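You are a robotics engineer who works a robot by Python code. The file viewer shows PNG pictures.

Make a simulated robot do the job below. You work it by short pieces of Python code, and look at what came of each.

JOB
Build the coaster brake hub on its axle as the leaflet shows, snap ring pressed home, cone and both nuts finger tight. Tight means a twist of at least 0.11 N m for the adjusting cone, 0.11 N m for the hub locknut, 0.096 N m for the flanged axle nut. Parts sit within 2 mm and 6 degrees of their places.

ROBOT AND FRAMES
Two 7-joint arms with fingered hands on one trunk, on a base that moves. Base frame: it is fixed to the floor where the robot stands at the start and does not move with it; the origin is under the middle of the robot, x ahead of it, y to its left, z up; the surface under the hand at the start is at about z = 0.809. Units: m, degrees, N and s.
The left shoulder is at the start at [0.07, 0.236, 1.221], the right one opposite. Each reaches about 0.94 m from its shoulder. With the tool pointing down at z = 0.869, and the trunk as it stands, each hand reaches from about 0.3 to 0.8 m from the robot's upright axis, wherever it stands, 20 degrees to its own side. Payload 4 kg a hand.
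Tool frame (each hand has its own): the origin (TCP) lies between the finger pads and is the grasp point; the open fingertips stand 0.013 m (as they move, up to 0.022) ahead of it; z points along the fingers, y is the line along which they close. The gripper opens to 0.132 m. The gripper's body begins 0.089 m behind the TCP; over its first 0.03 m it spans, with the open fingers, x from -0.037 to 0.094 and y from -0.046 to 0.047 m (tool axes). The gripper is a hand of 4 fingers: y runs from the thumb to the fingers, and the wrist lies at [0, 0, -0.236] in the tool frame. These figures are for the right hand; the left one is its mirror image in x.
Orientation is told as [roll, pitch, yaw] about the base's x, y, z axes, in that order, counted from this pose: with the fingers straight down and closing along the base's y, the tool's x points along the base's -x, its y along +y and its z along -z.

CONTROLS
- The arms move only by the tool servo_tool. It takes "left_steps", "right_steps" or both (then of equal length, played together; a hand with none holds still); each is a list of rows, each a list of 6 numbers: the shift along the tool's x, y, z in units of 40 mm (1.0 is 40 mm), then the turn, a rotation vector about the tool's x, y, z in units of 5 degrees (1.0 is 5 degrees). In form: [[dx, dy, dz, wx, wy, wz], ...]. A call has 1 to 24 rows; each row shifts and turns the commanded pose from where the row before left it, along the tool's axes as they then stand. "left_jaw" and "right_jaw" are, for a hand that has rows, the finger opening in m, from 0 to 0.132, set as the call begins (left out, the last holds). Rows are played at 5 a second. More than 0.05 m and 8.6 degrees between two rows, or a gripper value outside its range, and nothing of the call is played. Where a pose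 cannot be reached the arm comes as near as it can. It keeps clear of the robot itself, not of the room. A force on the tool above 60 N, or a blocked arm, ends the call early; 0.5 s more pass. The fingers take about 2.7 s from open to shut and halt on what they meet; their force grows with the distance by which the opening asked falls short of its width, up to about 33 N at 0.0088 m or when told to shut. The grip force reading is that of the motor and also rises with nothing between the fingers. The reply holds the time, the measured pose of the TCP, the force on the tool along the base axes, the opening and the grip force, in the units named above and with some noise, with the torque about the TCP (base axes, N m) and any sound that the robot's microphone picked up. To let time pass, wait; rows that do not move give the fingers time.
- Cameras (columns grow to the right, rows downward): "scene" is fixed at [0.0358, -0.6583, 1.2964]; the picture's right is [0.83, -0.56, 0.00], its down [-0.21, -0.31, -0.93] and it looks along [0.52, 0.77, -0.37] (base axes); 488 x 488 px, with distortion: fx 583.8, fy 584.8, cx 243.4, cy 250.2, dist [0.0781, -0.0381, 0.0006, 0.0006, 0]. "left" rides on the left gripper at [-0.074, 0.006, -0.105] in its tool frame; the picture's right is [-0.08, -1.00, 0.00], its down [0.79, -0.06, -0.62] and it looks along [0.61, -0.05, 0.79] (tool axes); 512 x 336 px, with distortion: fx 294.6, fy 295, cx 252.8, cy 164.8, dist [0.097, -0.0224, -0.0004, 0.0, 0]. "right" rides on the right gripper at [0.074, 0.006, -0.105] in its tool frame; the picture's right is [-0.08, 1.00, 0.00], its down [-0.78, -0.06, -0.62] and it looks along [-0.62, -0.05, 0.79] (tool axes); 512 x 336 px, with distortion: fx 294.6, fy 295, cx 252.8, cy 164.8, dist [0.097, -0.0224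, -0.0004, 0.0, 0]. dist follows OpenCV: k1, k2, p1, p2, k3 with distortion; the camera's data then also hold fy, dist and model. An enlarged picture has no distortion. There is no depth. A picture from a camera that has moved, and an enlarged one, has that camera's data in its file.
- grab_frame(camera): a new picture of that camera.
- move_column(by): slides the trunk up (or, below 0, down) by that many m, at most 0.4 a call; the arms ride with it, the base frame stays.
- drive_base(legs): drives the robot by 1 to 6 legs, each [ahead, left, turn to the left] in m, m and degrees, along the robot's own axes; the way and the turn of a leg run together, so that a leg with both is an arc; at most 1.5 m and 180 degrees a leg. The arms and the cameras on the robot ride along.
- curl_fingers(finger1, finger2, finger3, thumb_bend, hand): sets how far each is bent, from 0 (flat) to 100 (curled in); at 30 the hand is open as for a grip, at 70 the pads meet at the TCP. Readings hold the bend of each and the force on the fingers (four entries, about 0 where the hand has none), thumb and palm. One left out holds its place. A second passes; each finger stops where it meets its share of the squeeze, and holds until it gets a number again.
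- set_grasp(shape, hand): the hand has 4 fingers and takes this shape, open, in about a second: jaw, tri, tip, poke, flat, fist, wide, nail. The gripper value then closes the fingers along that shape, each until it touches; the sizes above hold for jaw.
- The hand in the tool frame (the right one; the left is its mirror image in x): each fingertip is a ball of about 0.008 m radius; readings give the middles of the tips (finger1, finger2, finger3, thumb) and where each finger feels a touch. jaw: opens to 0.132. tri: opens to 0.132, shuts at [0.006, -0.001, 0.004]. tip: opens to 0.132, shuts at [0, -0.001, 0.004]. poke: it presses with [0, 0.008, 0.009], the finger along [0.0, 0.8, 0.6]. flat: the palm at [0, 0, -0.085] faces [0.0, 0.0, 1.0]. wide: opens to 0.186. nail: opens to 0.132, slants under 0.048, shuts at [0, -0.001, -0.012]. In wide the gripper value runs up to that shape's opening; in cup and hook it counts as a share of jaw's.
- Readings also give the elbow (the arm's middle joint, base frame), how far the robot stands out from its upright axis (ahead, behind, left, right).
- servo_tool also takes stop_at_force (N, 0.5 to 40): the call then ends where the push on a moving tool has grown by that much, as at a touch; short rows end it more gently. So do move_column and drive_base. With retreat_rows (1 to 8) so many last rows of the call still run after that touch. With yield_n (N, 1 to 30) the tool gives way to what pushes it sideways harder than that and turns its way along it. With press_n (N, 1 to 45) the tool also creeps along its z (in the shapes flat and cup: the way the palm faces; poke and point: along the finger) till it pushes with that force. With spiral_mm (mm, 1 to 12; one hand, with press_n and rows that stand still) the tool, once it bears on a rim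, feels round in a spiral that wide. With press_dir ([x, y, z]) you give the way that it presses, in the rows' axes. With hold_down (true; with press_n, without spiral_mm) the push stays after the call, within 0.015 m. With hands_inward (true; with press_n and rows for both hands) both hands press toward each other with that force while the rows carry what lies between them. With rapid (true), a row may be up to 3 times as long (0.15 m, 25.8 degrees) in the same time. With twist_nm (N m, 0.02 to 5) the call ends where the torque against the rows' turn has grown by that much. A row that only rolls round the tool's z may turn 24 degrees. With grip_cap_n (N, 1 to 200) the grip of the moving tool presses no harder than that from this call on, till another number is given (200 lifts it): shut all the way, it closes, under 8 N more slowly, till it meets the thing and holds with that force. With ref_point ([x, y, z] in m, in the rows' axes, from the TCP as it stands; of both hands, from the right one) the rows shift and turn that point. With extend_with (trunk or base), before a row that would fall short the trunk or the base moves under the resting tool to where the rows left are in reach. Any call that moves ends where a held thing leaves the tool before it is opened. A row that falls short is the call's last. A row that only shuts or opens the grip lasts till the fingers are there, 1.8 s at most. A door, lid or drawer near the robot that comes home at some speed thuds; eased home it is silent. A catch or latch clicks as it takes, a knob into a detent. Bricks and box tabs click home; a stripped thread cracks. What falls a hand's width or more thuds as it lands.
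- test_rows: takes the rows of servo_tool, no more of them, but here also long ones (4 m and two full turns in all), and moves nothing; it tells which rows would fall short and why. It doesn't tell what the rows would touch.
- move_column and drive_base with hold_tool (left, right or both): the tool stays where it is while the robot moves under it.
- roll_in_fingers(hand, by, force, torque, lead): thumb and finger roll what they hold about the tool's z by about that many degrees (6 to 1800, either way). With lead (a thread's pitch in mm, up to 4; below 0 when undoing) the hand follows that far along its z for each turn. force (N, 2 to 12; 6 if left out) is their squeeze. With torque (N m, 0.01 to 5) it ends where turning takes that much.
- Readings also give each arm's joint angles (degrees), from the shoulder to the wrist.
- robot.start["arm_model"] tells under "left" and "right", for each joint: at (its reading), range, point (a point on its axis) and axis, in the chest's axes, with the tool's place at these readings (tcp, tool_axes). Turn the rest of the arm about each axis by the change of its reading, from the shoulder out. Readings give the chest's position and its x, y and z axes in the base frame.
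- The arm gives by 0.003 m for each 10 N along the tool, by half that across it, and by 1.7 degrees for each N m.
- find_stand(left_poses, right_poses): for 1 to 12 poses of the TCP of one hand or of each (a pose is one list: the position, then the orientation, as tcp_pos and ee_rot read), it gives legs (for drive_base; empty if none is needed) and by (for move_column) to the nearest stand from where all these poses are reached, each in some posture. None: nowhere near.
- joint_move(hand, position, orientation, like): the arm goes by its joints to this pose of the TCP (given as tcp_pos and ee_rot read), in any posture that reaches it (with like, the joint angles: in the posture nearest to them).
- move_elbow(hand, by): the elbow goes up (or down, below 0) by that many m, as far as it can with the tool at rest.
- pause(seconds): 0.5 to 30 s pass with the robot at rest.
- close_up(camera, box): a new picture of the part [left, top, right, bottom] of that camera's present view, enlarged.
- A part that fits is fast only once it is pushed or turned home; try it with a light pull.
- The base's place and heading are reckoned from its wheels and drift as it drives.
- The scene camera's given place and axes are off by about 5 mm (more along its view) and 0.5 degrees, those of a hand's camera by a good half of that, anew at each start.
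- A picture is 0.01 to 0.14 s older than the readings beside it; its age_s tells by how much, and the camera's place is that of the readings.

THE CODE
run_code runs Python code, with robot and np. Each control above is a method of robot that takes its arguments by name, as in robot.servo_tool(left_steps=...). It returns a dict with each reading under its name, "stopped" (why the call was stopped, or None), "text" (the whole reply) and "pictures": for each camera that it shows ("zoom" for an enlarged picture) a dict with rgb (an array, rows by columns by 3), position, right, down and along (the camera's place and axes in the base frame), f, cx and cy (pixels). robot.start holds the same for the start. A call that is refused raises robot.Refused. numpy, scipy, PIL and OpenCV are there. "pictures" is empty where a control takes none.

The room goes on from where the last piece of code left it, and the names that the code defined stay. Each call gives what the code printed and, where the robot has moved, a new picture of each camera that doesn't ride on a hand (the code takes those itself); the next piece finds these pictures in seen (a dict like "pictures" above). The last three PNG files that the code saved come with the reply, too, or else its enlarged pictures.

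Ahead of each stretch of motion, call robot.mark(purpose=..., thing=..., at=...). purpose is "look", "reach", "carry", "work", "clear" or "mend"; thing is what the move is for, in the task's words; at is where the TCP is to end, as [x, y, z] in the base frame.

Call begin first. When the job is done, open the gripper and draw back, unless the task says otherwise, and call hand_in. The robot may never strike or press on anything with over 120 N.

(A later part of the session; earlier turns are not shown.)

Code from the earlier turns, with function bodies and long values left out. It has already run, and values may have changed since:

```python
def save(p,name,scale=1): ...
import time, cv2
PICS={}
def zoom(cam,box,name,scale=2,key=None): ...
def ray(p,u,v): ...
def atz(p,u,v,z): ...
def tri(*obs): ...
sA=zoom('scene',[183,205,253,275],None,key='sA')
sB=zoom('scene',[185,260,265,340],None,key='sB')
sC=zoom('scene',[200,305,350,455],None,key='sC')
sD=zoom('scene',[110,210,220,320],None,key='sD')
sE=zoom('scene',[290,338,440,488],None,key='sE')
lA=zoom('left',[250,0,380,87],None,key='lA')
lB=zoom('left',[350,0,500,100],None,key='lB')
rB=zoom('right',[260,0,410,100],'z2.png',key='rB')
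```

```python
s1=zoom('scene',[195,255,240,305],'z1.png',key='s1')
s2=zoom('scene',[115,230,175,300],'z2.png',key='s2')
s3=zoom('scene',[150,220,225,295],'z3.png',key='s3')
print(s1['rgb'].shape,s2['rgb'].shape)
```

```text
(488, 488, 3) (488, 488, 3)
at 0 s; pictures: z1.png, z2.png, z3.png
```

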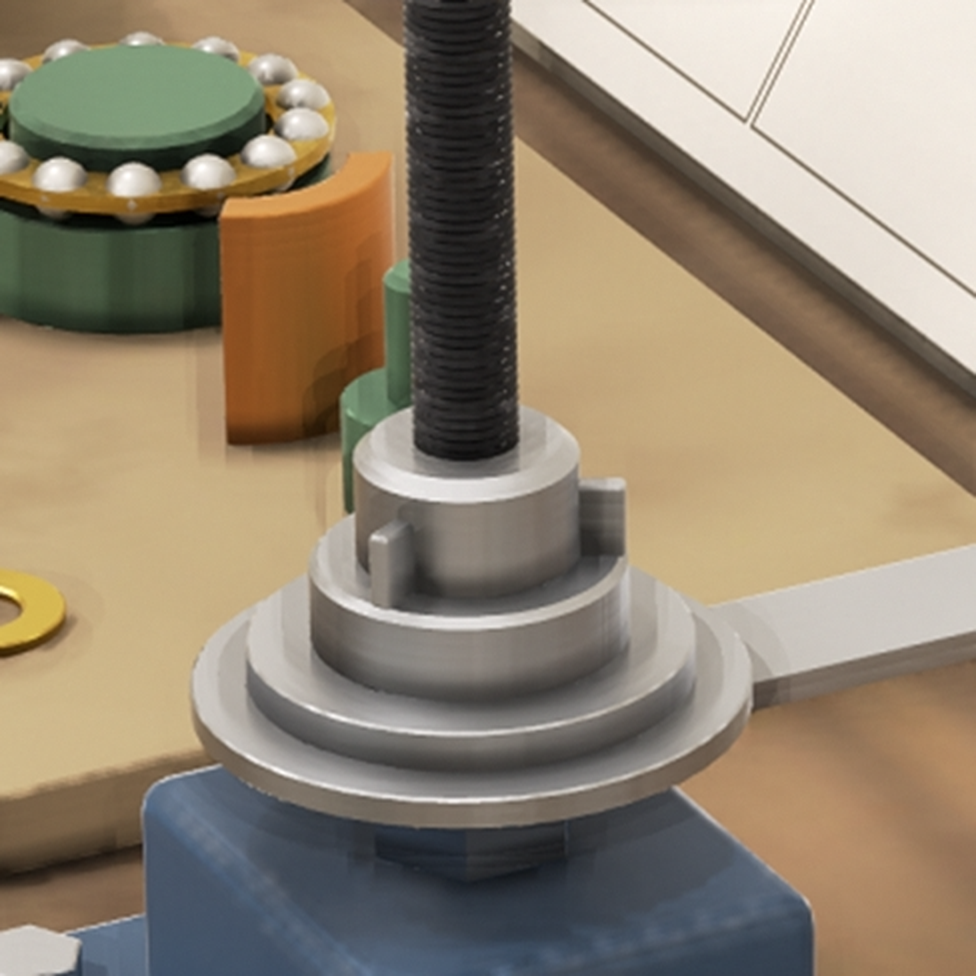

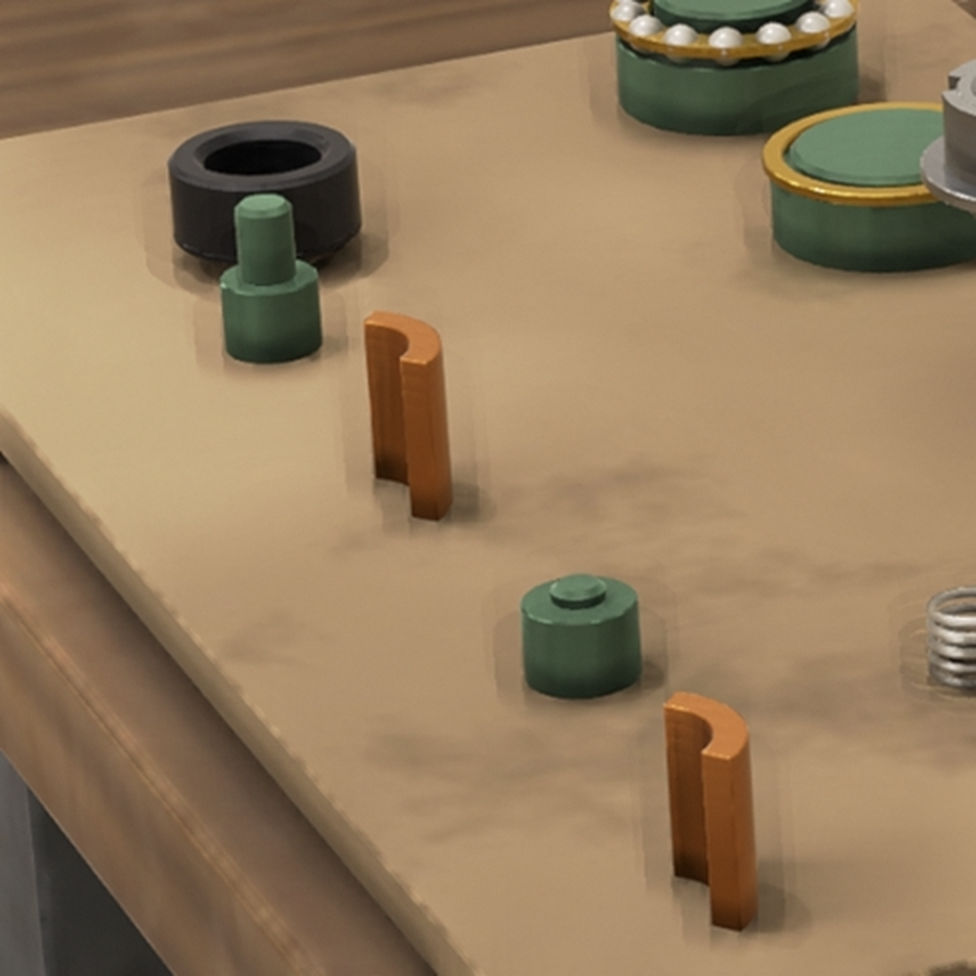

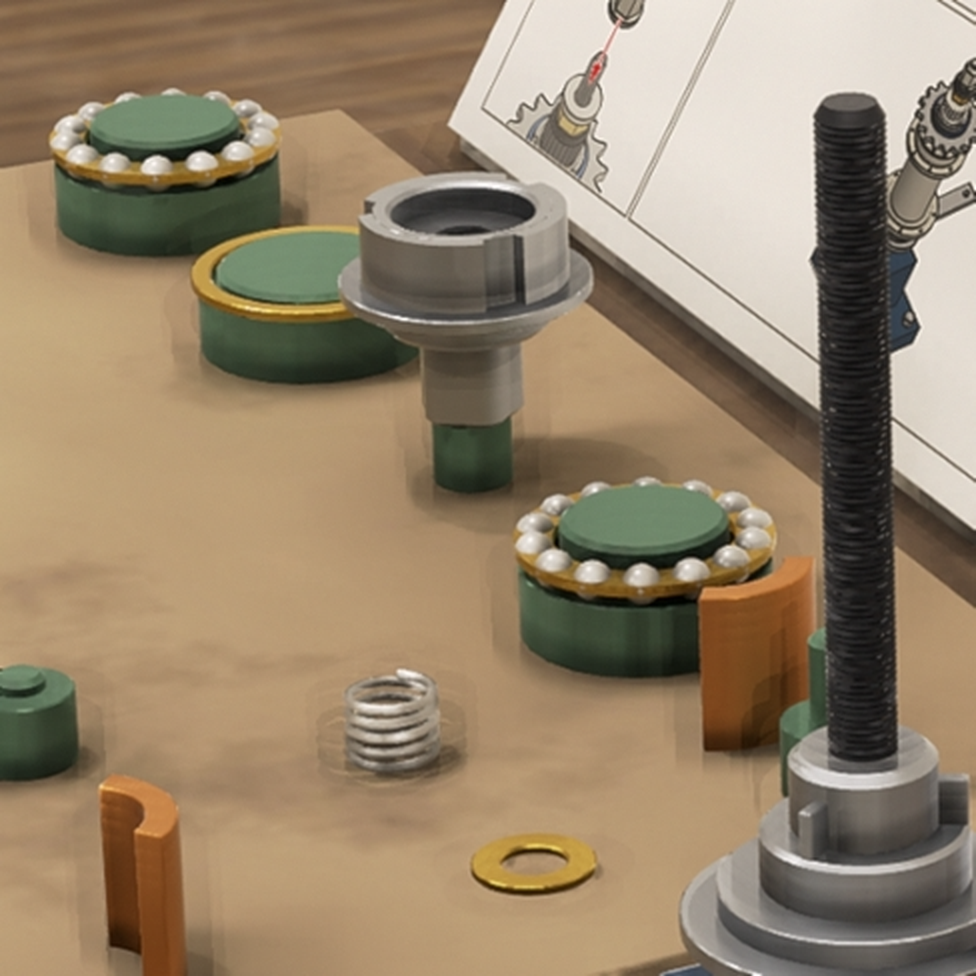

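```python
lC=zoom('left',[160,0,260,75],'z1.png',key='lC')
lD=zoom('left',[20,0,140,60],'z2.png',key='lD')
sH=zoom('scene',[140,0,380,240],'z3.png',key='sH')
print(robot.start['arm_model'])
```

```text
{'left': {'at': [140.06, 30.25, -121.29, 96.78, -83.72, 40.99, -123.17], 'range': [[-66.0, 170.0], [-23.0, 147.0], [-147.0, 147.0], [2.0, 144.0], [-84.0, 84.0], [-115.0, 115.0], [-172.0, 172.0]], 'point': [[0.066, 0.1622, 0.0005], [0.066, 0.2354, 0.0005], [0.1235, 0.2879, 0.0697], [0.279, 0.3872, 0.2312], [0.4681, 0.1782, 0.2296], [0.5115, 0.2064, 0.1706], [0.5118, 0.2064, 0.1156]], 'axis': [[0.0, -1.0, -0.0001], [-0.7688, 0.0, 0.6394], [-0.5524, -0.5037, -0.6642], [0.4897, 0.4487, -0.7476], [-0.6281, -0.4131, -0.6594], [-0.5475, 0.8368, -0.0027], [-0.0054, -0.0003, 1.0]], 'slides': [False, False, False, False, False, False, False], 'tcp': [0.5128, 0.2064, -0.0657], 'tool_axes': [[-1.0, -0.0004, -0.0054], [-0.0004, 1.0, 0.0003], [0.0054, 0.0003, -1.0]]}, 'right': {'at': [144.09, 32.4, -113.86, 109.51, -83.7, 44.13, 69.86], 'range': [[-66.0, 170.0], [-23.0, 147.0], [-147.0, 147.0], [2.0, 144.0], [-84.0, 84.0], [-115.0, 115.0], [-172.0, 172.0]], 'point': [[0.066, -0.1624, 0.0005], [0.066, -0.2356, 0.0005], [0.1173, -0.2914, 0.0719], [0.2565, -0.3975, 0.2436], [0.3937, -0.1512, 0.2442], [0.4453, -0.17, 0.1882], [0.4456, -0.17, 0.1332]], 'axis': [[0.0, -1.0, -0.0001], [0.8118, 0.0, -0.5839], [0.493, -0.5359, 0.6854], [-0.6159, 0.3415, 0.71], [0.6699, -0.2473, 0.7001], [0.3445, 0.9388, 0.0019], [0.0057, 0.0, -1.0]], 'slides': [False, False, False, False, False, False, False], 'tcp': [0.4466, -0.17, -0.0482], 'tool_axes': [[-1.0, 0.0001, -0.0057], [0.0001, 1.0, 0.0], [0.0057, 0.0, -1.0]]}}
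at 0 s; pictures: z1.png, z2.png, z3.png
```

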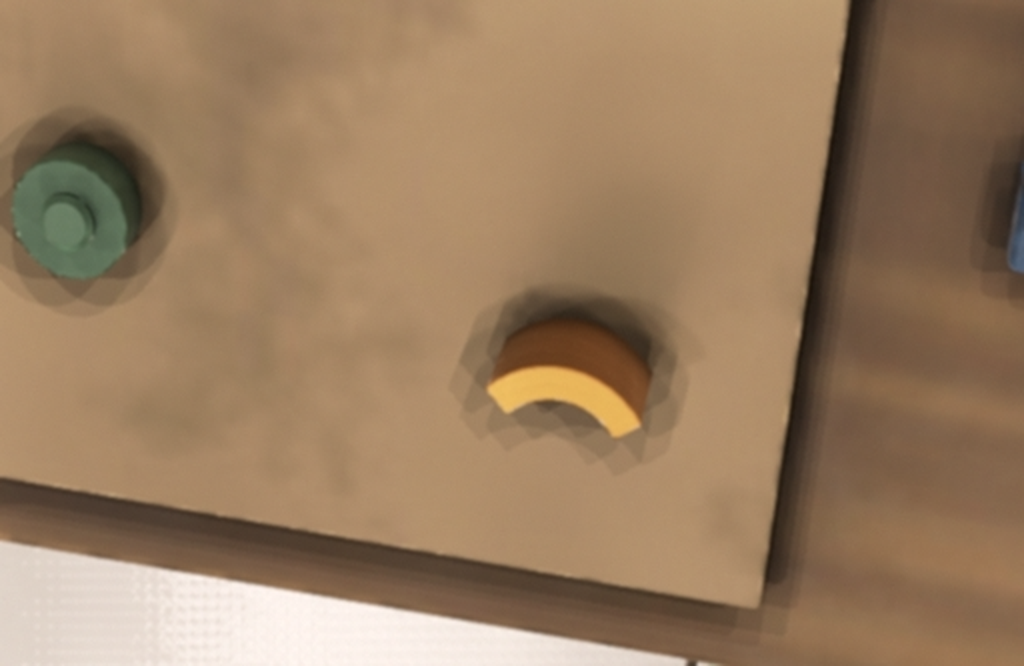

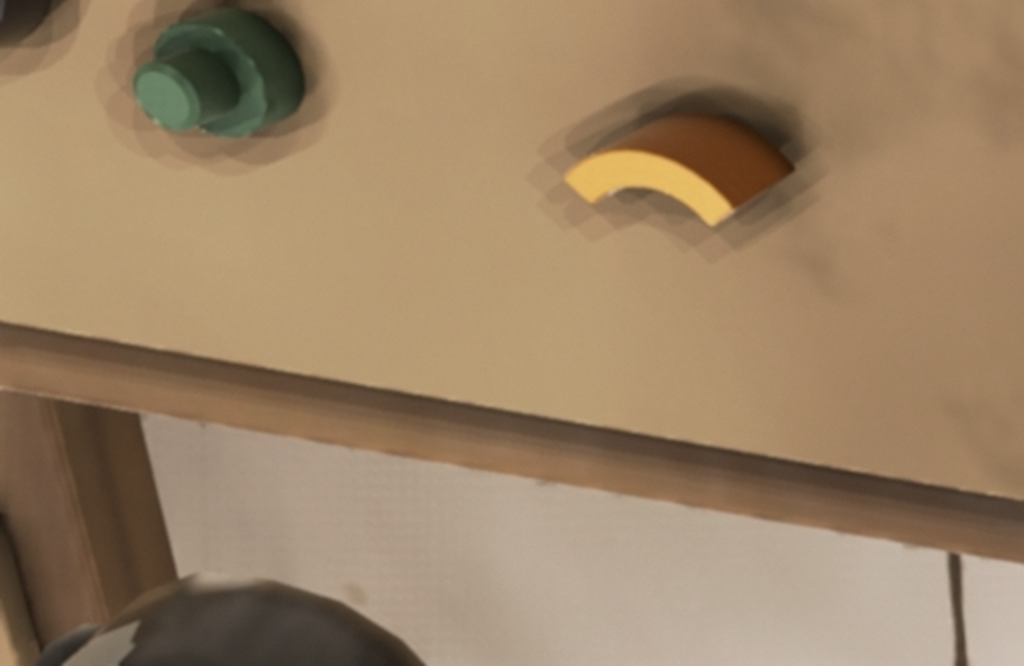

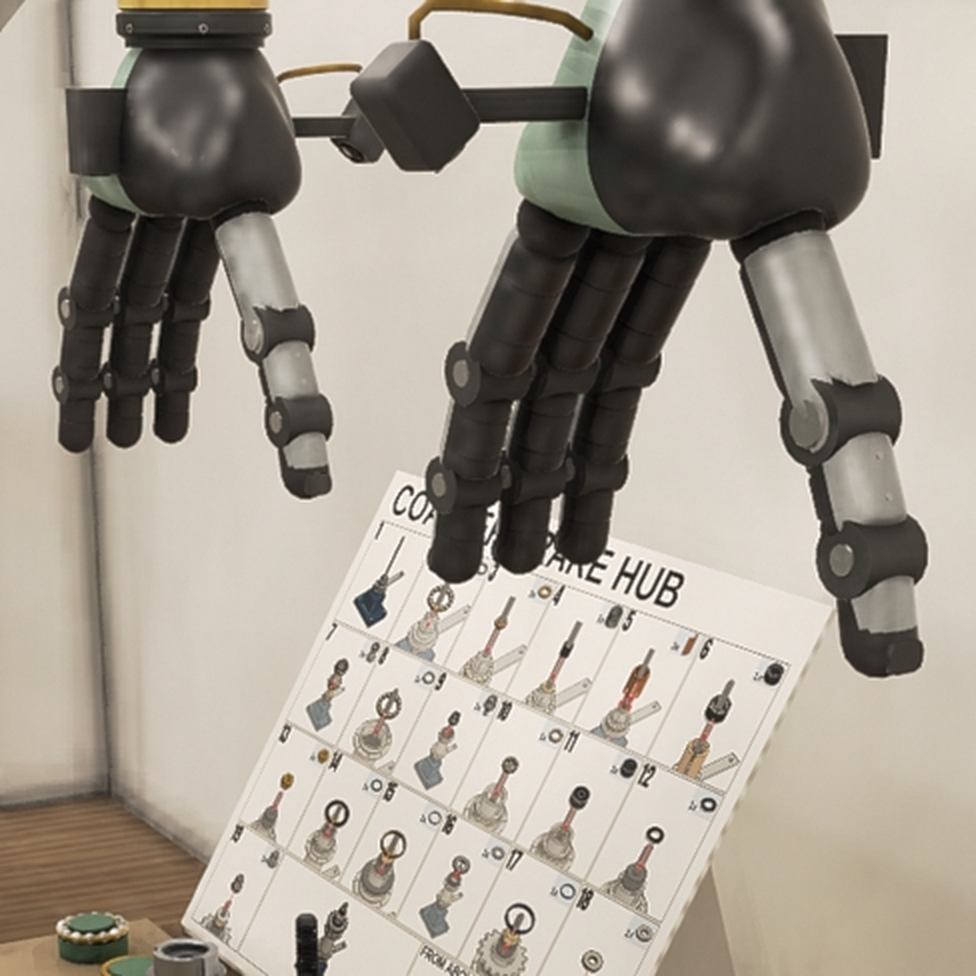

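```python
lib=r'''
import numpy as np, cv2, pickle
from PIL import Image, ImageDraw
from scipy.spatial.transform import Rotation as Rot
from scipy.optimize import least_squares
def Rn(p):
    M=np.array([p['right'],p['down'],p['along']],float).T
    u,s,vt=np.linalg.svd(M); return u@vt
def campose(p,cal=None):
    c=(cal or CAL)[p['cam']]
    if '_R' not in p: p['_R']=Rn(p)
    R=p['_R']; o=np.array(p['position'],float)+R@c[3:6]
    R=R@Rot.from_rotvec(c[:3]).as_matrix()
    if 'dp' in p: o=o+p['dp'][3:]; R=Rot.from_rotvec(p['dp'][:3]).as_matrix()@R
    return o,R
def proj(p,X,cal=None):
    o,R=campose(p,cal); Y=(np.asarray(X,float)-o)@R
    x=Y[...,0]/Y[...,2]; y=Y[...,1]/Y[...,2]; fy=p['f']
    if 'dist' in p:
        k1,k2,p1,p2,k3=p['dist']; r2=x*x+y*y; k=1+k1*r2+k2*r2*r2
        x,y=x*k+2*p1*x*y+p2*(r2+2*x*x), y*k+p1*(r2+2*y*y)+2*p2*x*y; fy=p['fy']
    s=p.get('scale',1)
    return np.stack([(x*p['f']+p['cx']+0.5)*s-0.5,(y*fy+p['cy']+0.5)*s-0.5],-1)
def ray(p,u,v,cal=None):
    s=p.get('scale',1)
    u=(u+0.5)/s-0.5; v=(v+0.5)/s-0.5
    if 'dist' in p:
        K=np.array([[p['f'],0,p['cx']],[0,p['fy'],p['cy']],[0,0,1]])
        x,y=cv2.undistortPoints(np.array([[[u,v]]],float),K,np.array(p['dist']))[0,0]
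    else:
        x=(u-p['cx'])/p['f']; y=(v-p['cy'])/p['f']
    o,R=campose(p,cal); d=R@np.array([x,y,1.])
    return o,d/np.linalg.norm(d)
def circ(c,r,n=(0,0,1),N=72,a0=0,a1=360):
    n=np.array(n,float); n/=np.linalg.norm(n)
    e1=np.array([1.,0,0])-n*n[0]
    if np.linalg.norm(e1)<.1: e1=np.array([0,1.,0])-n*n[1]
    e1/=np.linalg.norm(e1); e2=np.cross(n,e1)
    a=np.radians(np.linspace(a0,a1,N+1))
    return np.array(c)+r*(np.outer(np.cos(a),e1)+np.outer(np.sin(a),e2))
def big(p):
    im=Image.fromarray(p['rgb']); s=p.get('scale',1)
    return im.resize((int(im.width*s),int(im.height*s)),Image.LANCZOS)
def overlay(p,name,curves=(),pts=(),gamma=1,col=(255,0,255)):
    a=np.array(big(p))
    if gamma!=1: a=(255*(a/255.)**gamma).astype(np.uint8)
    a=np.ascontiguousarray(a)
    for c in curves:
        q=proj(p,c)
        for u,v in q:
            if abs(u)<5000 and abs(v)<5000: cv2.circle(a,(int(round(u*16)),int(round(v*16))),16,col,-1,cv2.LINE_AA,4)
    for X in pts:
        u,v=proj(p,X)
        if abs(u)<5000 and abs(v)<5000: cv2.drawMarker(a,(int(round(u)),int(round(v))),(0,255,255),cv2.MARKER_CROSS,14,1)
    if name: Image.fromarray(a).save(name)
    return a
R0=np.diag([-1.,1,-1])
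def rpy2R(r): return Rot.from_euler('xyz',r,degrees=True).as_matrix()@R0
def R2rpy(R): return Rot.from_matrix(R@R0.T).as_euler('xyz',degrees=True)
'''
exec(lib)
CAL={k:np.zeros(6) for k in ('scene','left','right')}
OBS={
 'tip':[('sA',450,320),('lA',672,370),('s3',849,103)],
 'boltA':[('sB',107,535),('lA',190,188),('rC',985,38)],
 'boltB':[('sB',371,798),('lA',678,280)],
 'boltC':[('sB',690,714),('rC',287,358)],
 'cone':[('sC',461,398),('lB',695,319),('rB',430,95)],
 'nut':[('sC',586,563),('lB',908,371),('rB',148,63),('rA',885,63)],
 'fnut':[('sC',738,678),('sE',156,467),('rA',626,70)],
 'snap':[('sE',420,396),('rA',576,364)],
 'dust':[('sE',687,629),('rA',208,354)],
 'spr':[('sC',515,170),('rB',706,391)],
 'sb':[('sC',364,512),('lB',722,543)],
 'pegbw':[('sC',120,268),('lB',227,449),('lA',997,533)],
 'pegsw':[('sC',235,354),('lB',490,511)],
 'pegn':[('sC',508,672),('lB',950,582)],
 'pegcl':[('s2',264,206),('lD',163,96)],
 'pegw':[('s2',578,586),('lC',66,222)],
 'bcL':[('sD',352,851),('lC',758,607)],
 'shA1':[('s2',704,754),('lC',619,437)],
 'shA2':[('s2',664,706),('lC',507,414)],
 'shB1':[('s2',401,360),('lD',714,227)],
 'shB2':[('s2',364,322),('lD',593,204)],
 'bcR':[('sC',607,108),('rB',822,609)],
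}
def BA(OBS,known={},extra=None,verbose=True):
    names=[n for n in OBS if n not in known]
    X0=[tri(*[(PICS[k],u,v) for k,u,v in OBS[n]])[0] for n in names]
    cams=['scene','left','right']
    sig={'scene':np.r_[[np.radians(.5)]*3,.005,.005,.008],'left':np.r_[[np.radians(.3)]*3,.003,.003,.004],'right':np.r_[[np.radians(.3)]*3,.003,.003,.004]}
    def unpack(x):
        cal={c:x[6*i:6*i+6] for i,c in enumerate(cams)}
        P={n:x[18+3*i:21+3*i] for i,n in enumerate(names)}; P.update(known); return cal,P
    def res(x):
        cal,P=unpack(x); r=[cal[c]/sig[c] for c in cams]
        for n in OBS:
            for ob in OBS[n]:
                k,u,v=ob[:3]; p=PICS[k]
                d=np.linalg.norm(P[n]-p['position']); mmpx=d/(p['f']*p['scale'])
                r.append((proj(p,P[n],cal)-[u,v])*mmpx/(ob[3] if len(ob)>3 else 0.0003))
        if extra: r.append(extra(cal,P))
        return np.concatenate(r)
    s=least_squares(res,np.r_[np.concatenate([CAL[c] for c in cams]),np.concatenate(X0)],x_scale=0.001,loss='soft_l1')
    cal,P=unpack(s.x)
    cov=np.linalg.inv(s.jac.T@s.jac); sd=np.sqrt(np.diag(cov))
    if verbose:
        for i,c in enumerate(cams): print(c,np.degrees(cal[c][:3]).round(2),(cal[c][3:]*1000).round(1),'sd',np.degrees(sd[6*i:6*i+3]).round(2),(sd[6*i+3:6*i+6]*1000).round(1))
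        for n in OBS:
            e=[]
            for ob in OBS[n]:
                k,u,v=ob[:3]; p=PICS[k]; d=np.linalg.norm(P[n]-p['position'])
                e.append((k,round(float(np.linalg.norm(proj(p,P[n],cal)-[u,v])*d/(p['f']*p['scale'])*1000),2)))
            print(n,P[n],e, (sd[18+3*names.index(n):21+3*names.index(n)]*1000).round(1) if n in names else '')
    return cal,P
def extra(cal,P):
    return np.array([P['boltA'][2]-P['boltB'][2],P['boltC'][2]-P['boltB'][2],P['bcL'][2]-P['bcR'][2],P['shA1'][2]-P['shB1'][2],P['shA2'][2]-P['shB2'][2],(P['bcL'][2]-0.809)/5])/0.0003
cal,P=BA(OBS,extra=extra)
CAL.update(cal)
st=robot.start
tips=[]
for h in ('left','right'):
    R=rpy2R(st[h+'_ee_rot']); tips+= [np.array(st[h+'_tcp_pos'])+R@np.array(t) for t in st[h+'_fingertips']]
def ball(p,c,r=0.008,N=24):
    o,_=campose(p); return circ(c,r,np.array(c)-o,N)
sH1=zoom('scene',[145,70,230,135],None,key='sH1'); sH2=zoom('scene',[240,100,375,175],None,key='sH2')
overlay(sH1,'z1.png',[ball(sH1,t) for t in tips],tips)
overlay(sH2,'z2.png',[ball(sH2,t) for t in tips],tips)
```

```text
scene [-0.11 -0.16 -0.1 ] [ 0.6 -3.5 -1.7] sd [0.14 0.19 0.15] [3.2 2.7 5. ]
left [-0.02  0.06  0.19] [1.  0.8 0.7] sd [0.2  0.18 0.17] [2.6 2.3 2.8]
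right [-0.06  0.01  0.01] [1.1 0.4 0.3] sd [0.27 0.2  0.18] [2.5 2.3 2.5]
tip [0.5139 0.127  0.9699] [('sA', 0.05), ('lA', 0.02), ('s3', 0.08)] [2.6 2.5 1.4]
boltA [0.4941 0.1742 0.8141] [('sB', 0.09), ('lA', 0.04), ('rC', 0.05)] [2.8 2.7 1.5]
boltB [0.4852 0.0841 0.8141] [('sB', 0.52), ('lA', 0.24)] [2.7 2.6 1.5]
boltC [0.5348 0.0795 0.8141] [('sB', 0.11), ('rC', 0.07)] [2.8 2.6 1.5]
cone [ 0.4821 -0.0751  0.8227] [('sC', 0.23), ('lB', 0.12), ('rB', 0.03)] [2.7 2.4 1.6]
nut [ 0.4731 -0.132   0.8153] [('sC', 0.15), ('lB', 0.13), ('rB', 0.25), ('rA', 0.09)] [2.7 2.5 1.6]
fnut [ 0.4696 -0.1849  0.8203] [('sC', 0.22), ('sE', 0.24), ('rA', 0.31)] [2.7 2.6 1.7]
snap [ 0.526  -0.2013  0.8245] [('sE', 0.13), ('rA', 0.12)] [2.8 2.6 1.7]
dust [ 0.5177 -0.2811  0.8236] [('sE', 0.14), ('rA', 0.13)] [2.8 2.8 1.7]
spr [ 0.5446 -0.0128  0.8318] [('sC', 0.04), ('rB', 0.03)] [2.8 2.5 1.6]
sb [ 0.4357 -0.1026  0.826 ] [('sC', 0.08), ('lB', 0.05)] [2.7 2.5 1.6]
pegbw [0.4473 0.0149 0.8232] [('sC', 0.11), ('lB', 0.2), ('lA', 0.35)] [2.7 2.5 1.5]
pegsw [ 0.4414 -0.0435  0.8321] [('sC', 0.28), ('lB', 0.16)] [2.7 2.4 1.5]
pegn [ 0.4297 -0.1611  0.8237] [('sC', 0.11), ('lB', 0.07)] [2.7 2.5 1.6]
pegcl [0.4987 0.4654 0.8331] [('s2', 0.0), ('lD', 0.0)] [3.2 3.9 1.6]
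pegw [0.4844 0.3259 0.8233] [('s2', 0.1), ('lC', 0.08)] [3.  3.2 1.5]
bcL [0.4288 0.2211 0.8087] [('sD', 0.11), ('lC', 0.1)] [2.9 2.9 1.5]
shA1 [0.4631 0.2427 0.835 ] [('s2', 0.08), ('lC', 0.03)] [2.9 2.9 1.5]
shA2 [0.4653 0.2595 0.8351] [('s2', 0.22), ('lC', 0.17)] [2.9 3.  1.5]
shB1 [0.4877 0.3909 0.8351] [('s2', 0.08), ('lD', 0.04)] [3.1 3.5 1.5]
shB2 [0.4894 0.4076 0.8351] [('s2', 0.11), ('lD', 0.05)] [3.1 3.6 1.5]
bcR [0.6099 0.0316 0.8087] [('sC', 0.15), ('rB', 0.12)] [3.  2.6 1.5]
at 0 s; pictures: z1.png, z2.png
```

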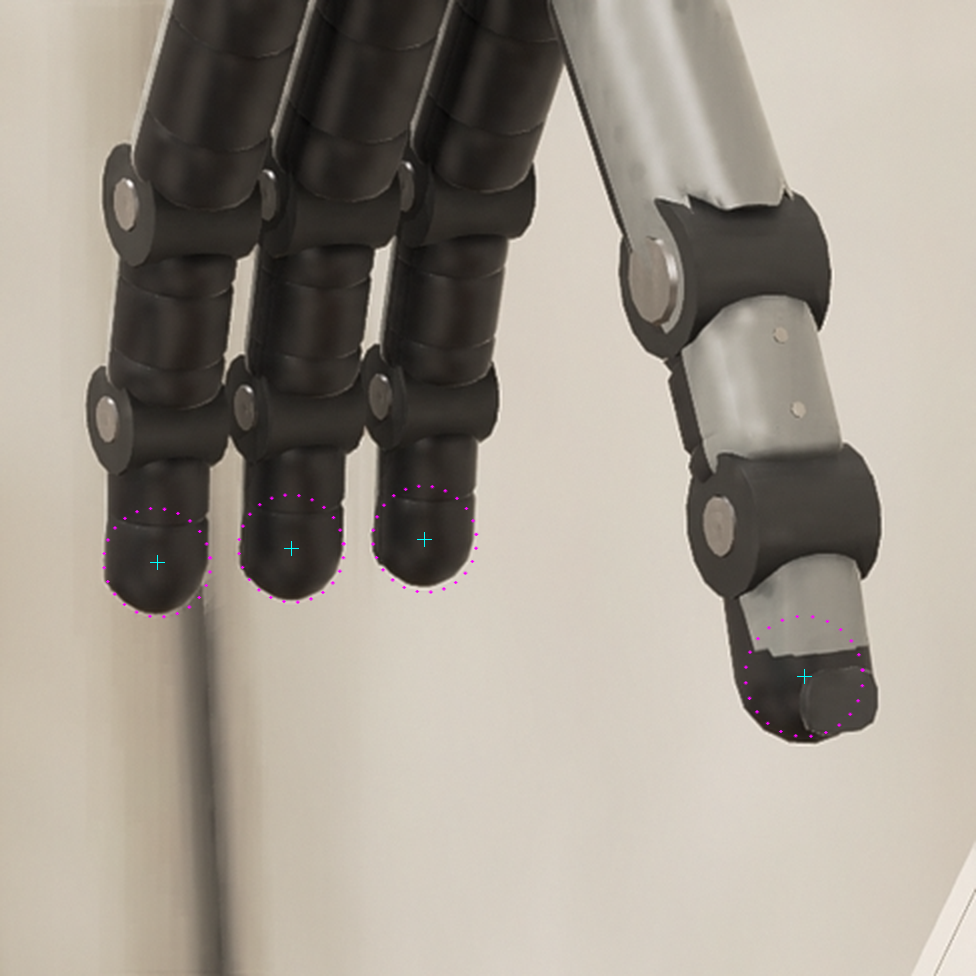

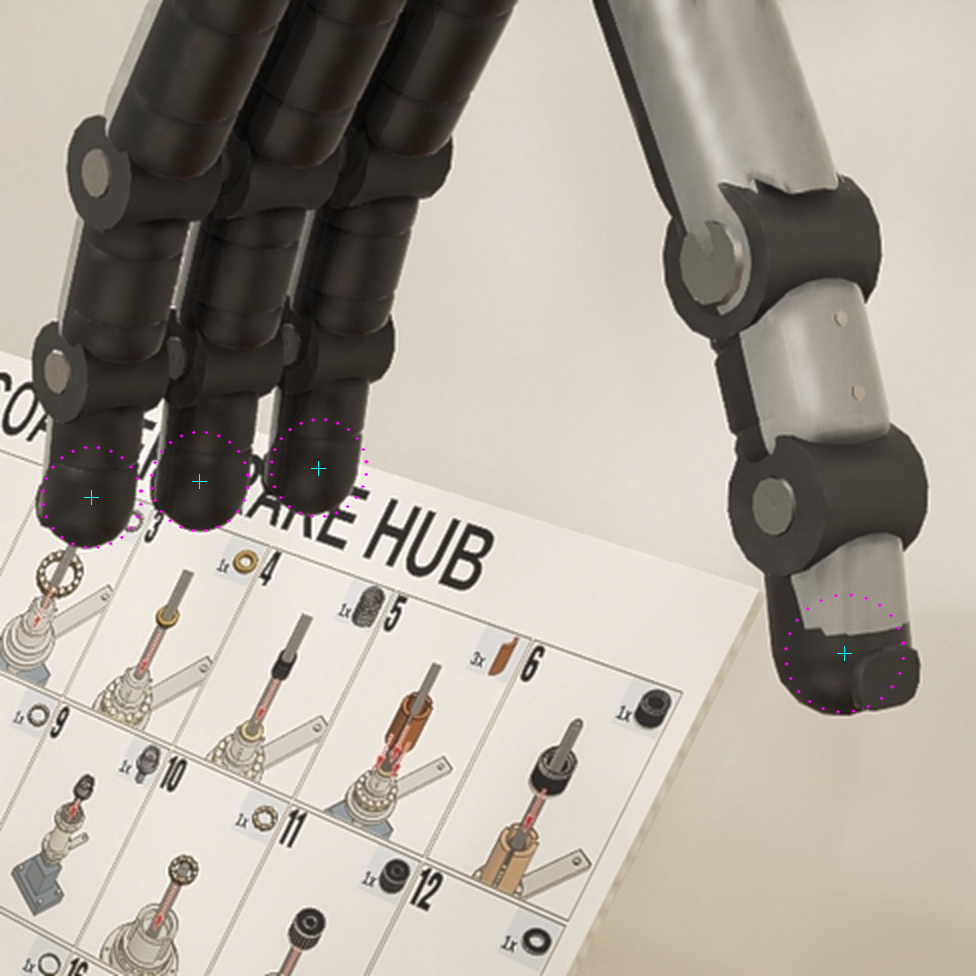

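```python
KNOWN={}
def tipw(h,t): return np.array(st[h+'_tcp_pos'])+rpy2R(st[h+'_ee_rot'])@np.array(t)
for n,h,t,o in [('L3','left',[.023,.0737,.005],('sH1',157,561)),('L2','left',[0,.0737,.005],('sH1',291.5,547)),('L1','left',[-.023,.0737,.005],('sH1',424,536)),
              ('R1','right',[.023,.0736,.0046],('sH2',87,497)),('R2','right',[0,.0736,.0046],('sH2',200,481)),('R3','right',[-.023,.0736,.0046],('sH2',313,467))]:
    KNOWN[n]=tipw(h,t); OBS[n]=[o+(0.0006,)]
cal,P=BA(OBS,KNOWN,extra=extra); CAL.update(cal)
def onaxis(p,u,v,xy):
    o,d=ray(p,u,v); t=np.dot(np.array(xy[:2])-o[:2],d[:2])/np.dot(d[:2],d[:2]); return o+t*d
def dia(p,u1,u2,v,xy):
    a=onaxis(p,u1,v,xy);b=onaxis(p,u2,v,xy); return np.linalg.norm((a-b)[:2]),((a+b)/2)
ax=P['tip']
print('axle',dia(s1,410,516,200,ax))
print('boss top',dia(s1,354,580,455,ax))
print('boss top flat',dia(s1,370,563,443,ax))
print('ledge',dia(s1,309,628,563,ax))
print('step bottom',dia(s1,311,630,632,ax))
print('step2',dia(s1,246,695,645,ax))
print('disc',dia(s1,192,753,678,ax))
```

```text
scene [-0.13 -0.21 -0.12] [ 1.7 -3.7 -1.9] sd [0.09 0.11 0.14] [1.6 1.4 3.5]
left [-0.03  0.1   0.16] [1.2 0.7 0.9] sd [0.19 0.14 0.12] [2.  1.6 1.4]
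right [-0.06  0.02 -0.04] [0.8 0.6 0.4] sd [0.25 0.18 0.12] [2.1 1.8 1.7]
tip [0.5139 0.1267 0.9698] [('sA', 0.06), ('lA', 0.01), ('s3', 0.07)] [1.3 1.9 0.8]
boltA [0.494  0.1738 0.814 ] [('sB', 0.1), ('lA', 0.04), ('rC', 0.05)] [1.4 2.1 1.3]
boltB [0.4852 0.0837 0.814 ] [('sB', 0.53), ('lA', 0.24)] [1.5 2.  1.3]
boltC [0.5349 0.0792 0.814 ] [('sB', 0.11), ('rC', 0.07)] [1.5 2.  1.3]
cone [ 0.4823 -0.0755  0.8226] [('sC', 0.23), ('lB', 0.12), ('rB', 0.03)] [1.6 2.  1.3]
nut [ 0.4733 -0.1324  0.8153] [('sC', 0.15), ('lB', 0.13), ('rB', 0.25), ('rA', 0.09)] [1.7 2.  1.4]
fnut [ 0.4699 -0.1853  0.8203] [('sC', 0.22), ('sE', 0.24), ('rA', 0.32)] [1.7 2.1 1.4]
snap [ 0.5262 -0.2017  0.8244] [('sE', 0.13), ('rA', 0.12)] [1.7 2.1 1.4]
dust [ 0.518  -0.2815  0.8236] [('sE', 0.14), ('rA', 0.13)] [1.8 2.2 1.5]
spr [ 0.5447 -0.0131  0.8317] [('sC', 0.04), ('rB', 0.04)] [1.6 2.  1.4]
sb [ 0.4359 -0.103   0.8259] [('sC', 0.07), ('lB', 0.05)] [1.6 2.  1.3]
pegbw [0.4474 0.0144 0.8232] [('sC', 0.11), ('lB', 0.2), ('lA', 0.35)] [1.5 1.9 1.3]
pegsw [ 0.4416 -0.044   0.8321] [('sC', 0.28), ('lB', 0.16)] [1.6 1.9 1.3]
pegn [ 0.4299 -0.1615  0.8237] [('sC', 0.11), ('lB', 0.06)] [1.7 2.  1.4]
pegcl [0.4984 0.4651 0.8329] [('s2', 0.0), ('lD', 0.0)] [1.4 3.  1.4]
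pegw [0.4842 0.3255 0.8231] [('s2', 0.1), ('lC', 0.08)] [1.4 2.5 1.4]
bcL [0.4287 0.2207 0.8086] [('sD', 0.11), ('lC', 0.1)] [1.4 2.2 1.3]
shA1 [0.463  0.2423 0.8349] [('s2', 0.07), ('lC', 0.03)] [1.4 2.2 1.3]
shA2 [0.4652 0.2591 0.8349] [('s2', 0.22), ('lC', 0.17)] [1.4 2.3 1.3]
shB1 [0.4874 0.3905 0.835 ] [('s2', 0.07), ('lD', 0.04)] [1.4 2.7 1.3]
shB2 [0.4892 0.4072 0.835 ] [('s2', 0.1), ('lD', 0.05)] [1.4 2.7 1.3]
bcR [0.61   0.0314 0.8086] [('sC', 0.14), ('rB', 0.11)] [1.8 2.1 1.3]
L3 [0.4972 0.2811 1.1461] [('sH1', 0.15)] 
L2 [0.5202 0.2811 1.1461] [('sH1', 0.17)] 
L1 [0.5432 0.2811 1.146 ] [('sH1', 0.02)] 
R1 [ 0.4313 -0.0966  1.1641] [('sH2', 0.12)] 
R2 [ 0.4543 -0.0966  1.164 ] [('sH2', 0.27)] 
R3 [ 0.4773 -0.0966  1.1639] [('sH2', 0.19)] 
axle (np.float64(0.009270557220159754), array([0.5143, 0.1264, 0.902 ]))
boss top (np.float64(0.019945128350161156), array([0.5142, 0.1264, 0.8775]))
boss top flat (np.float64(0.017025922564717532), array([0.5142, 0.1264, 0.8787]))
ledge (np.float64(0.02825911915104481), array([0.5141, 0.1263, 0.867 ]))
step bottom (np.float64(0.028329980536276212), array([0.5142, 0.1263, 0.8602]))
step2 (np.float64(0.039884542639692044), array([0.514 , 0.1261, 0.8591]))
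disc (np.float64(0.04988064776661637), array([0.514 , 0.1258, 0.8559]))
at 0 s; pictures: none, as the robot has not moved
```

```python
ZB=0.8086
def base_xy(p,uL,uR,vmid,vbot,z=ZB):
    # round thing standing on the board: silhouette edges uL,uR at row vmid, lowest point at row vbot
    f=atz(p,(uL+uR)/2,vbot,z); o,_=campose(p); d=(f-o)[:2]; d/=np.linalg.norm(d)
    r=0.01
    for i in range(4):
        c=f[:2]+r*d; D,m=dia(p,uL,uR,vmid,c); r=D/2
    return c,D
def show(n,x): print(n,np.round(x[0],4),np.round(x[1],4))
b1=base_xy(s3,520,775,620,675); show('bearing near peg',b1); show('  cage',dia(s3,514,777,540,b1[0])); show('  pin',dia(s3,558,730,517,b1[0]))
b2=base_xy(s3,57,282,212,255); show('bearing far peg',b2); show('  cage',dia(s3,49,281,139,b2[0])); show('  pin',dia(s3,90,243,122,b2[0]))
b3=base_xy(sD,491,640,318,349); show('spacer peg',b3); show('  ring',dia(s3,191,423,272,b3[0]))
b4=base_xy(s3,435,514,476,492); show('driver peg',b4); show('  top',dia(s3,359,567,210,b4[0])); show('  flange',dia(s3,338,594,279,b4[0])); show('  stem',dia(s3,426,524,406,b4[0])); show('  cup',dia(s3,391,537,211,b4[0]))
b5=base_xy(s3,347,441,754,773); show('spring',b5); show('  top',dia(s3,344,438,688,b5[0]))
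show('brass washer',dia(s3,471,597,861,atz(s3,534,861,ZB+0.0015))); show('  hole',dia(s3,501,568,860,atz(s3,534,861,ZB+0.0015)))
b6=np.array(atz(s2,266,245,ZB)); print('clutch approx',b6)
for zz in (0.822,0.826,0.83): show('clutch top',dia(s2,168,358,160,atz(s2,263,158,zz)))
print('shoe3',atz(s3,705,748,ZB),atz(s1,228,442,ZB), [atz(s1,u,v,0.835) for u,v in ((221,217),(228,199),(390,155),(351,154))])
print('shoeA',[atz(lC,u,v,0.835) for u,v in ((487,390),(507,414),(619,437),(641,426),(560,367),(556,401))])
print('shoeB',[atz(lD,u,v,0.835) for u,v in ((564,179),(593,204),(714,227),(734,208),(640,151),(645,188))])
print('leaflet foot',atz(sH,185,935,0.81),atz(zoom('scene',[180,110,350,300],None),2*262,2*485,0.801))
```

```text
bearing near peg [0.5902 0.3184] 0.0408
  cage 0.0419 [0.5904 0.3179 0.8233]
  pin 0.0273 [0.5903 0.3182 0.8272]
bearing far peg [0.6112 0.5281] 0.0407
  cage 0.0418 [0.6114 0.5277 0.8236]
  pin 0.0276 [0.6118 0.5277 0.8268]
spacer peg [0.6031 0.458 ] 0.038
  ring 0.0402 [0.6033 0.4575 0.8218]
driver peg [0.5971 0.3875] 0.0132
  top 0.0342 [0.5969 0.3873 0.8566]
  flange 0.0423 [0.5969 0.3872 0.8444]
  stem 0.0163 [0.5977 0.3872 0.8214]
  cup 0.024 [0.5971 0.3874 0.8563]
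spring [0.5327 0.297 ] 0.0144
  top 0.0144 [0.5328 0.2969 0.8197]
brass washer 0.0187 [0.5302 0.2483 0.8101]
  hole 0.01 [0.5303 0.2483 0.8103]
clutch approx [0.5156 0.5073 0.8086]
clutch top 0.0302 [0.5178 0.5111 0.8217]
clutch top 0.03 [0.5138 0.5013 0.8257]
clutch top 0.0297 [0.5097 0.4915 0.8297]
shoe3 [0.5736 0.2718 0.8086] [0.5732 0.2709 0.8086] [array([0.5718, 0.2687, 0.835 ]), array([0.5748, 0.2723, 0.835 ]), array([0.5944, 0.2728, 0.835 ]), array([0.5912, 0.2753, 0.835 ])]
shoeA [array([0.4684, 0.2621, 0.835 ]), array([0.4651, 0.2592, 0.835 ]), array([0.463 , 0.2423, 0.835 ]), array([0.4649, 0.239 , 0.835 ]), array([0.4725, 0.2512, 0.835 ]), array([0.4676, 0.2518, 0.835 ])]
shoeB [array([0.4922, 0.4105, 0.835 ]), array([0.4892, 0.4071, 0.835 ]), array([0.4874, 0.3905, 0.835 ]), array([0.4902, 0.3871, 0.835 ]), array([0.4968, 0.3988, 0.835 ]), array([0.4919, 0.3992, 0.835 ])]
leaflet foot [0.6677 0.5198 0.81  ] [0.6387 0.1308 0.801 ]
at 0 s; pictures: 037_zoom.png
```

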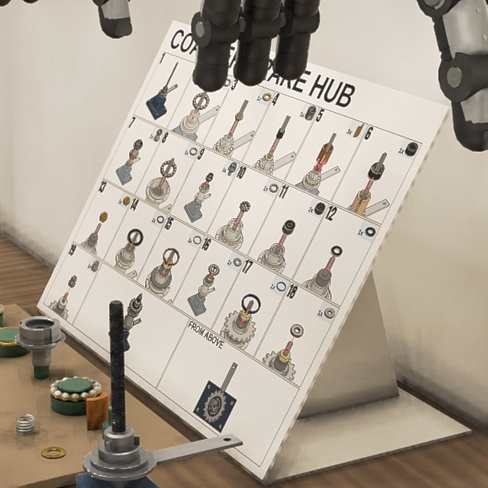

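```python
s4=zoom('scene',[168,226,204,262],'z1.png',key='s4')
s5=zoom('scene',[114,230,144,260],'z2.png',key='s5')
s6=zoom('scene',[280,315,352,387],'z3.png',key='s6')
```

```text
at 0 s; pictures: z1.png, z2.png, z3.png
```

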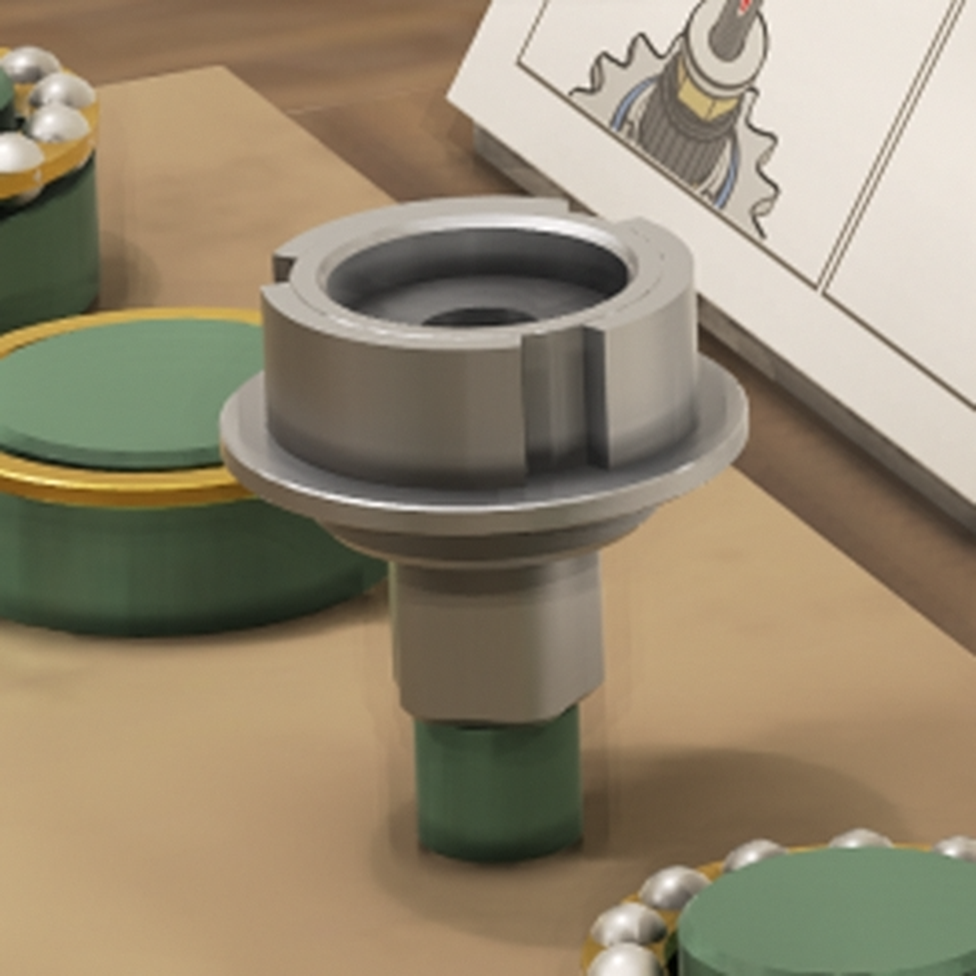

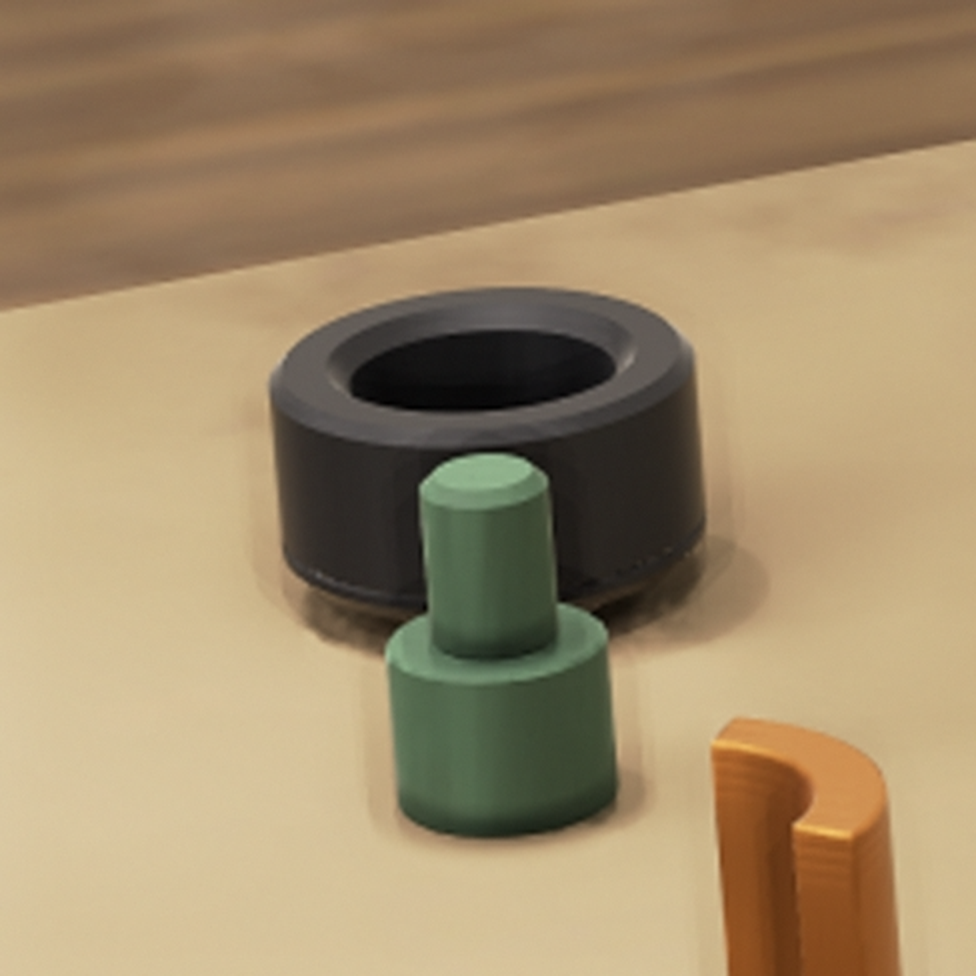

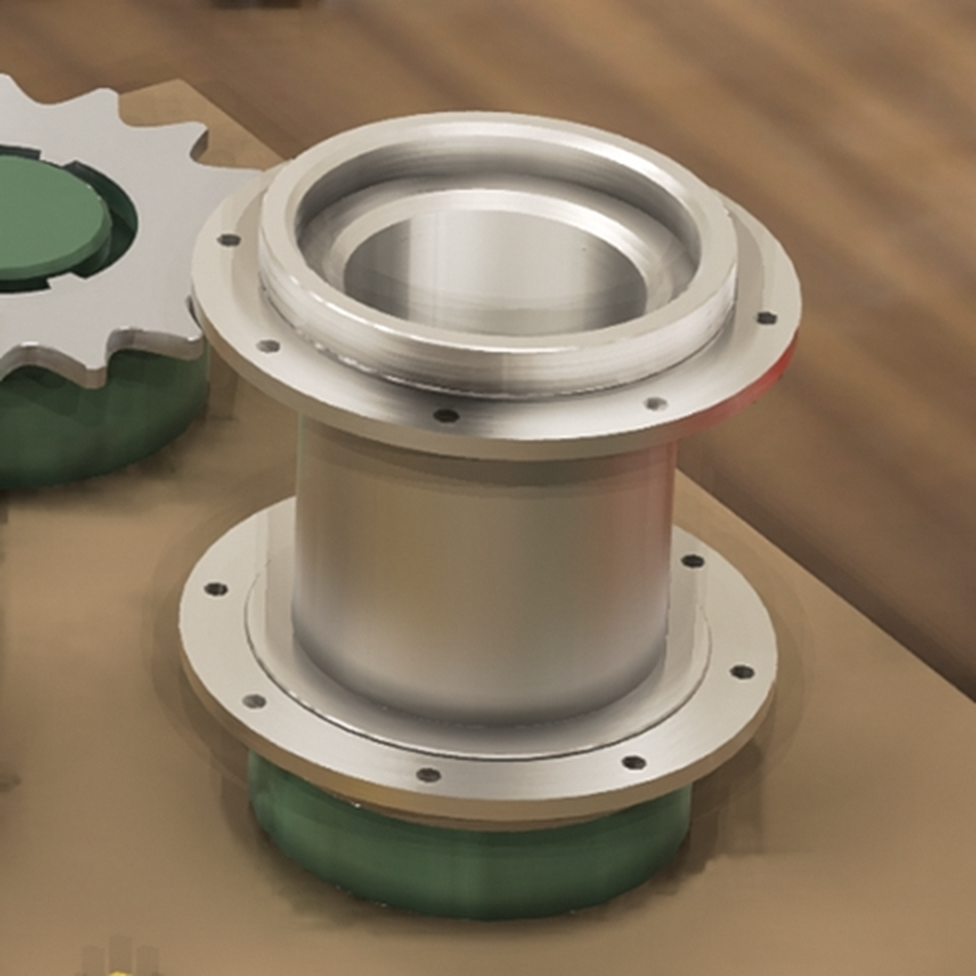

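```python
c1=base_xy(s6,250,692,800,919); show('shell peg',c1)
show('  top rim',dia(s6,260,737,232,c1[0])); show('  cup',dia(s6,297,701,228,c1[0])); show('  bore',dia(s6,343,647,283,c1[0])); show('  flange top',dia(s6,192,802,283,c1[0])); show('  barrel',dia(s6,296,671,540,c1[0])); show('  flange low',dia(s6,180,777,640,c1[0]))
print(tri((s6,498,228),(rB,279,466)))
show('sprocket',dia(sC,372,662,176,P['spr'])); show('  hole',dia(sC,446,586,174,P['spr']))
show('cone',dia(sC,404,519,400,P['cone'])); show('  hole',dia(sC,441,482,398,P['cone']))
show('nut',dia(sC,537,637,566,P['nut']))
show('fnut flange',dia(sC,685,789,714,P['fnut'])); show('  hex',dia(sC,697,778,680,P['fnut']))
show('small bearing',dia(sC,309,419,521,P['sb'])); show('  pin',dia(sC,335,394,514,P['sb']));show('  peg',dia(sC,312,414,565,P['sb']))
show('snap',dia(sE,317,522,400,P['snap'])); show('  pin',dia(sE,337,503,397,P['snap']));show('  peg',dia(sE,321,511,455,P['snap']))
show('dust',dia(sE,540,836,632,P['dust'])); show('  pin',dia(sE,596,779,630,P['dust']));show('  peg',dia(sE,541,826,690,P['dust']))
r1=zoom('right',[220,0,295,45],'z1.png',key='r1')
l1=zoom('left',[365,40,435,90],'z2.png',key='l1')
r2=zoom('right',[330,25,400,90],'z3.png',key='r2')
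```

```text
shell peg [ 0.5369 -0.112 ] 0.0476
  top rim 0.0498 [ 0.5355 -0.1118  0.8788]
  cup 0.0422 [ 0.5357 -0.1117  0.8791]
  bore 0.0319 [ 0.5358 -0.1114  0.8723]
  flange top 0.0639 [ 0.5351 -0.1122  0.8729]
  barrel 0.0399 [ 0.5358 -0.1117  0.8408]
  flange low 0.0637 [ 0.5352 -0.1123  0.8288]
(array([ 0.5355, -0.1121,  0.8795]), [0.2, 0.2])
sprocket 0.071 [ 0.5441 -0.0146  0.831 ]
  hole 0.0343 [ 0.5447 -0.0136  0.8308]
cone 0.0259 [ 0.4821 -0.0756  0.8222]
  hole 0.0092 [ 0.4822 -0.0755  0.8226]
nut 0.0213 [ 0.4733 -0.1326  0.8147]
fnut flange 0.0209 [ 0.47   -0.1856  0.8115]
  hex 0.0162 [ 0.4699 -0.1854  0.8198]
small bearing 0.0235 [ 0.4357 -0.1031  0.8238]
  pin 0.0126 [ 0.4359 -0.1031  0.8255]
  peg 0.0219 [ 0.4356 -0.103   0.8125]
snap 0.0409 [ 0.5257 -0.202   0.8239]
  pin 0.0331 [ 0.526  -0.202   0.8245]
  peg 0.0381 [ 0.526  -0.2022  0.8103]
dust 0.0528 [ 0.517  -0.282   0.8237]
  pin 0.0327 [ 0.5176 -0.2817  0.8236]
  peg 0.0512 [ 0.5173 -0.2823  0.8102]
at 0 s; pictures: z1.png, z2.png, z3.png
```

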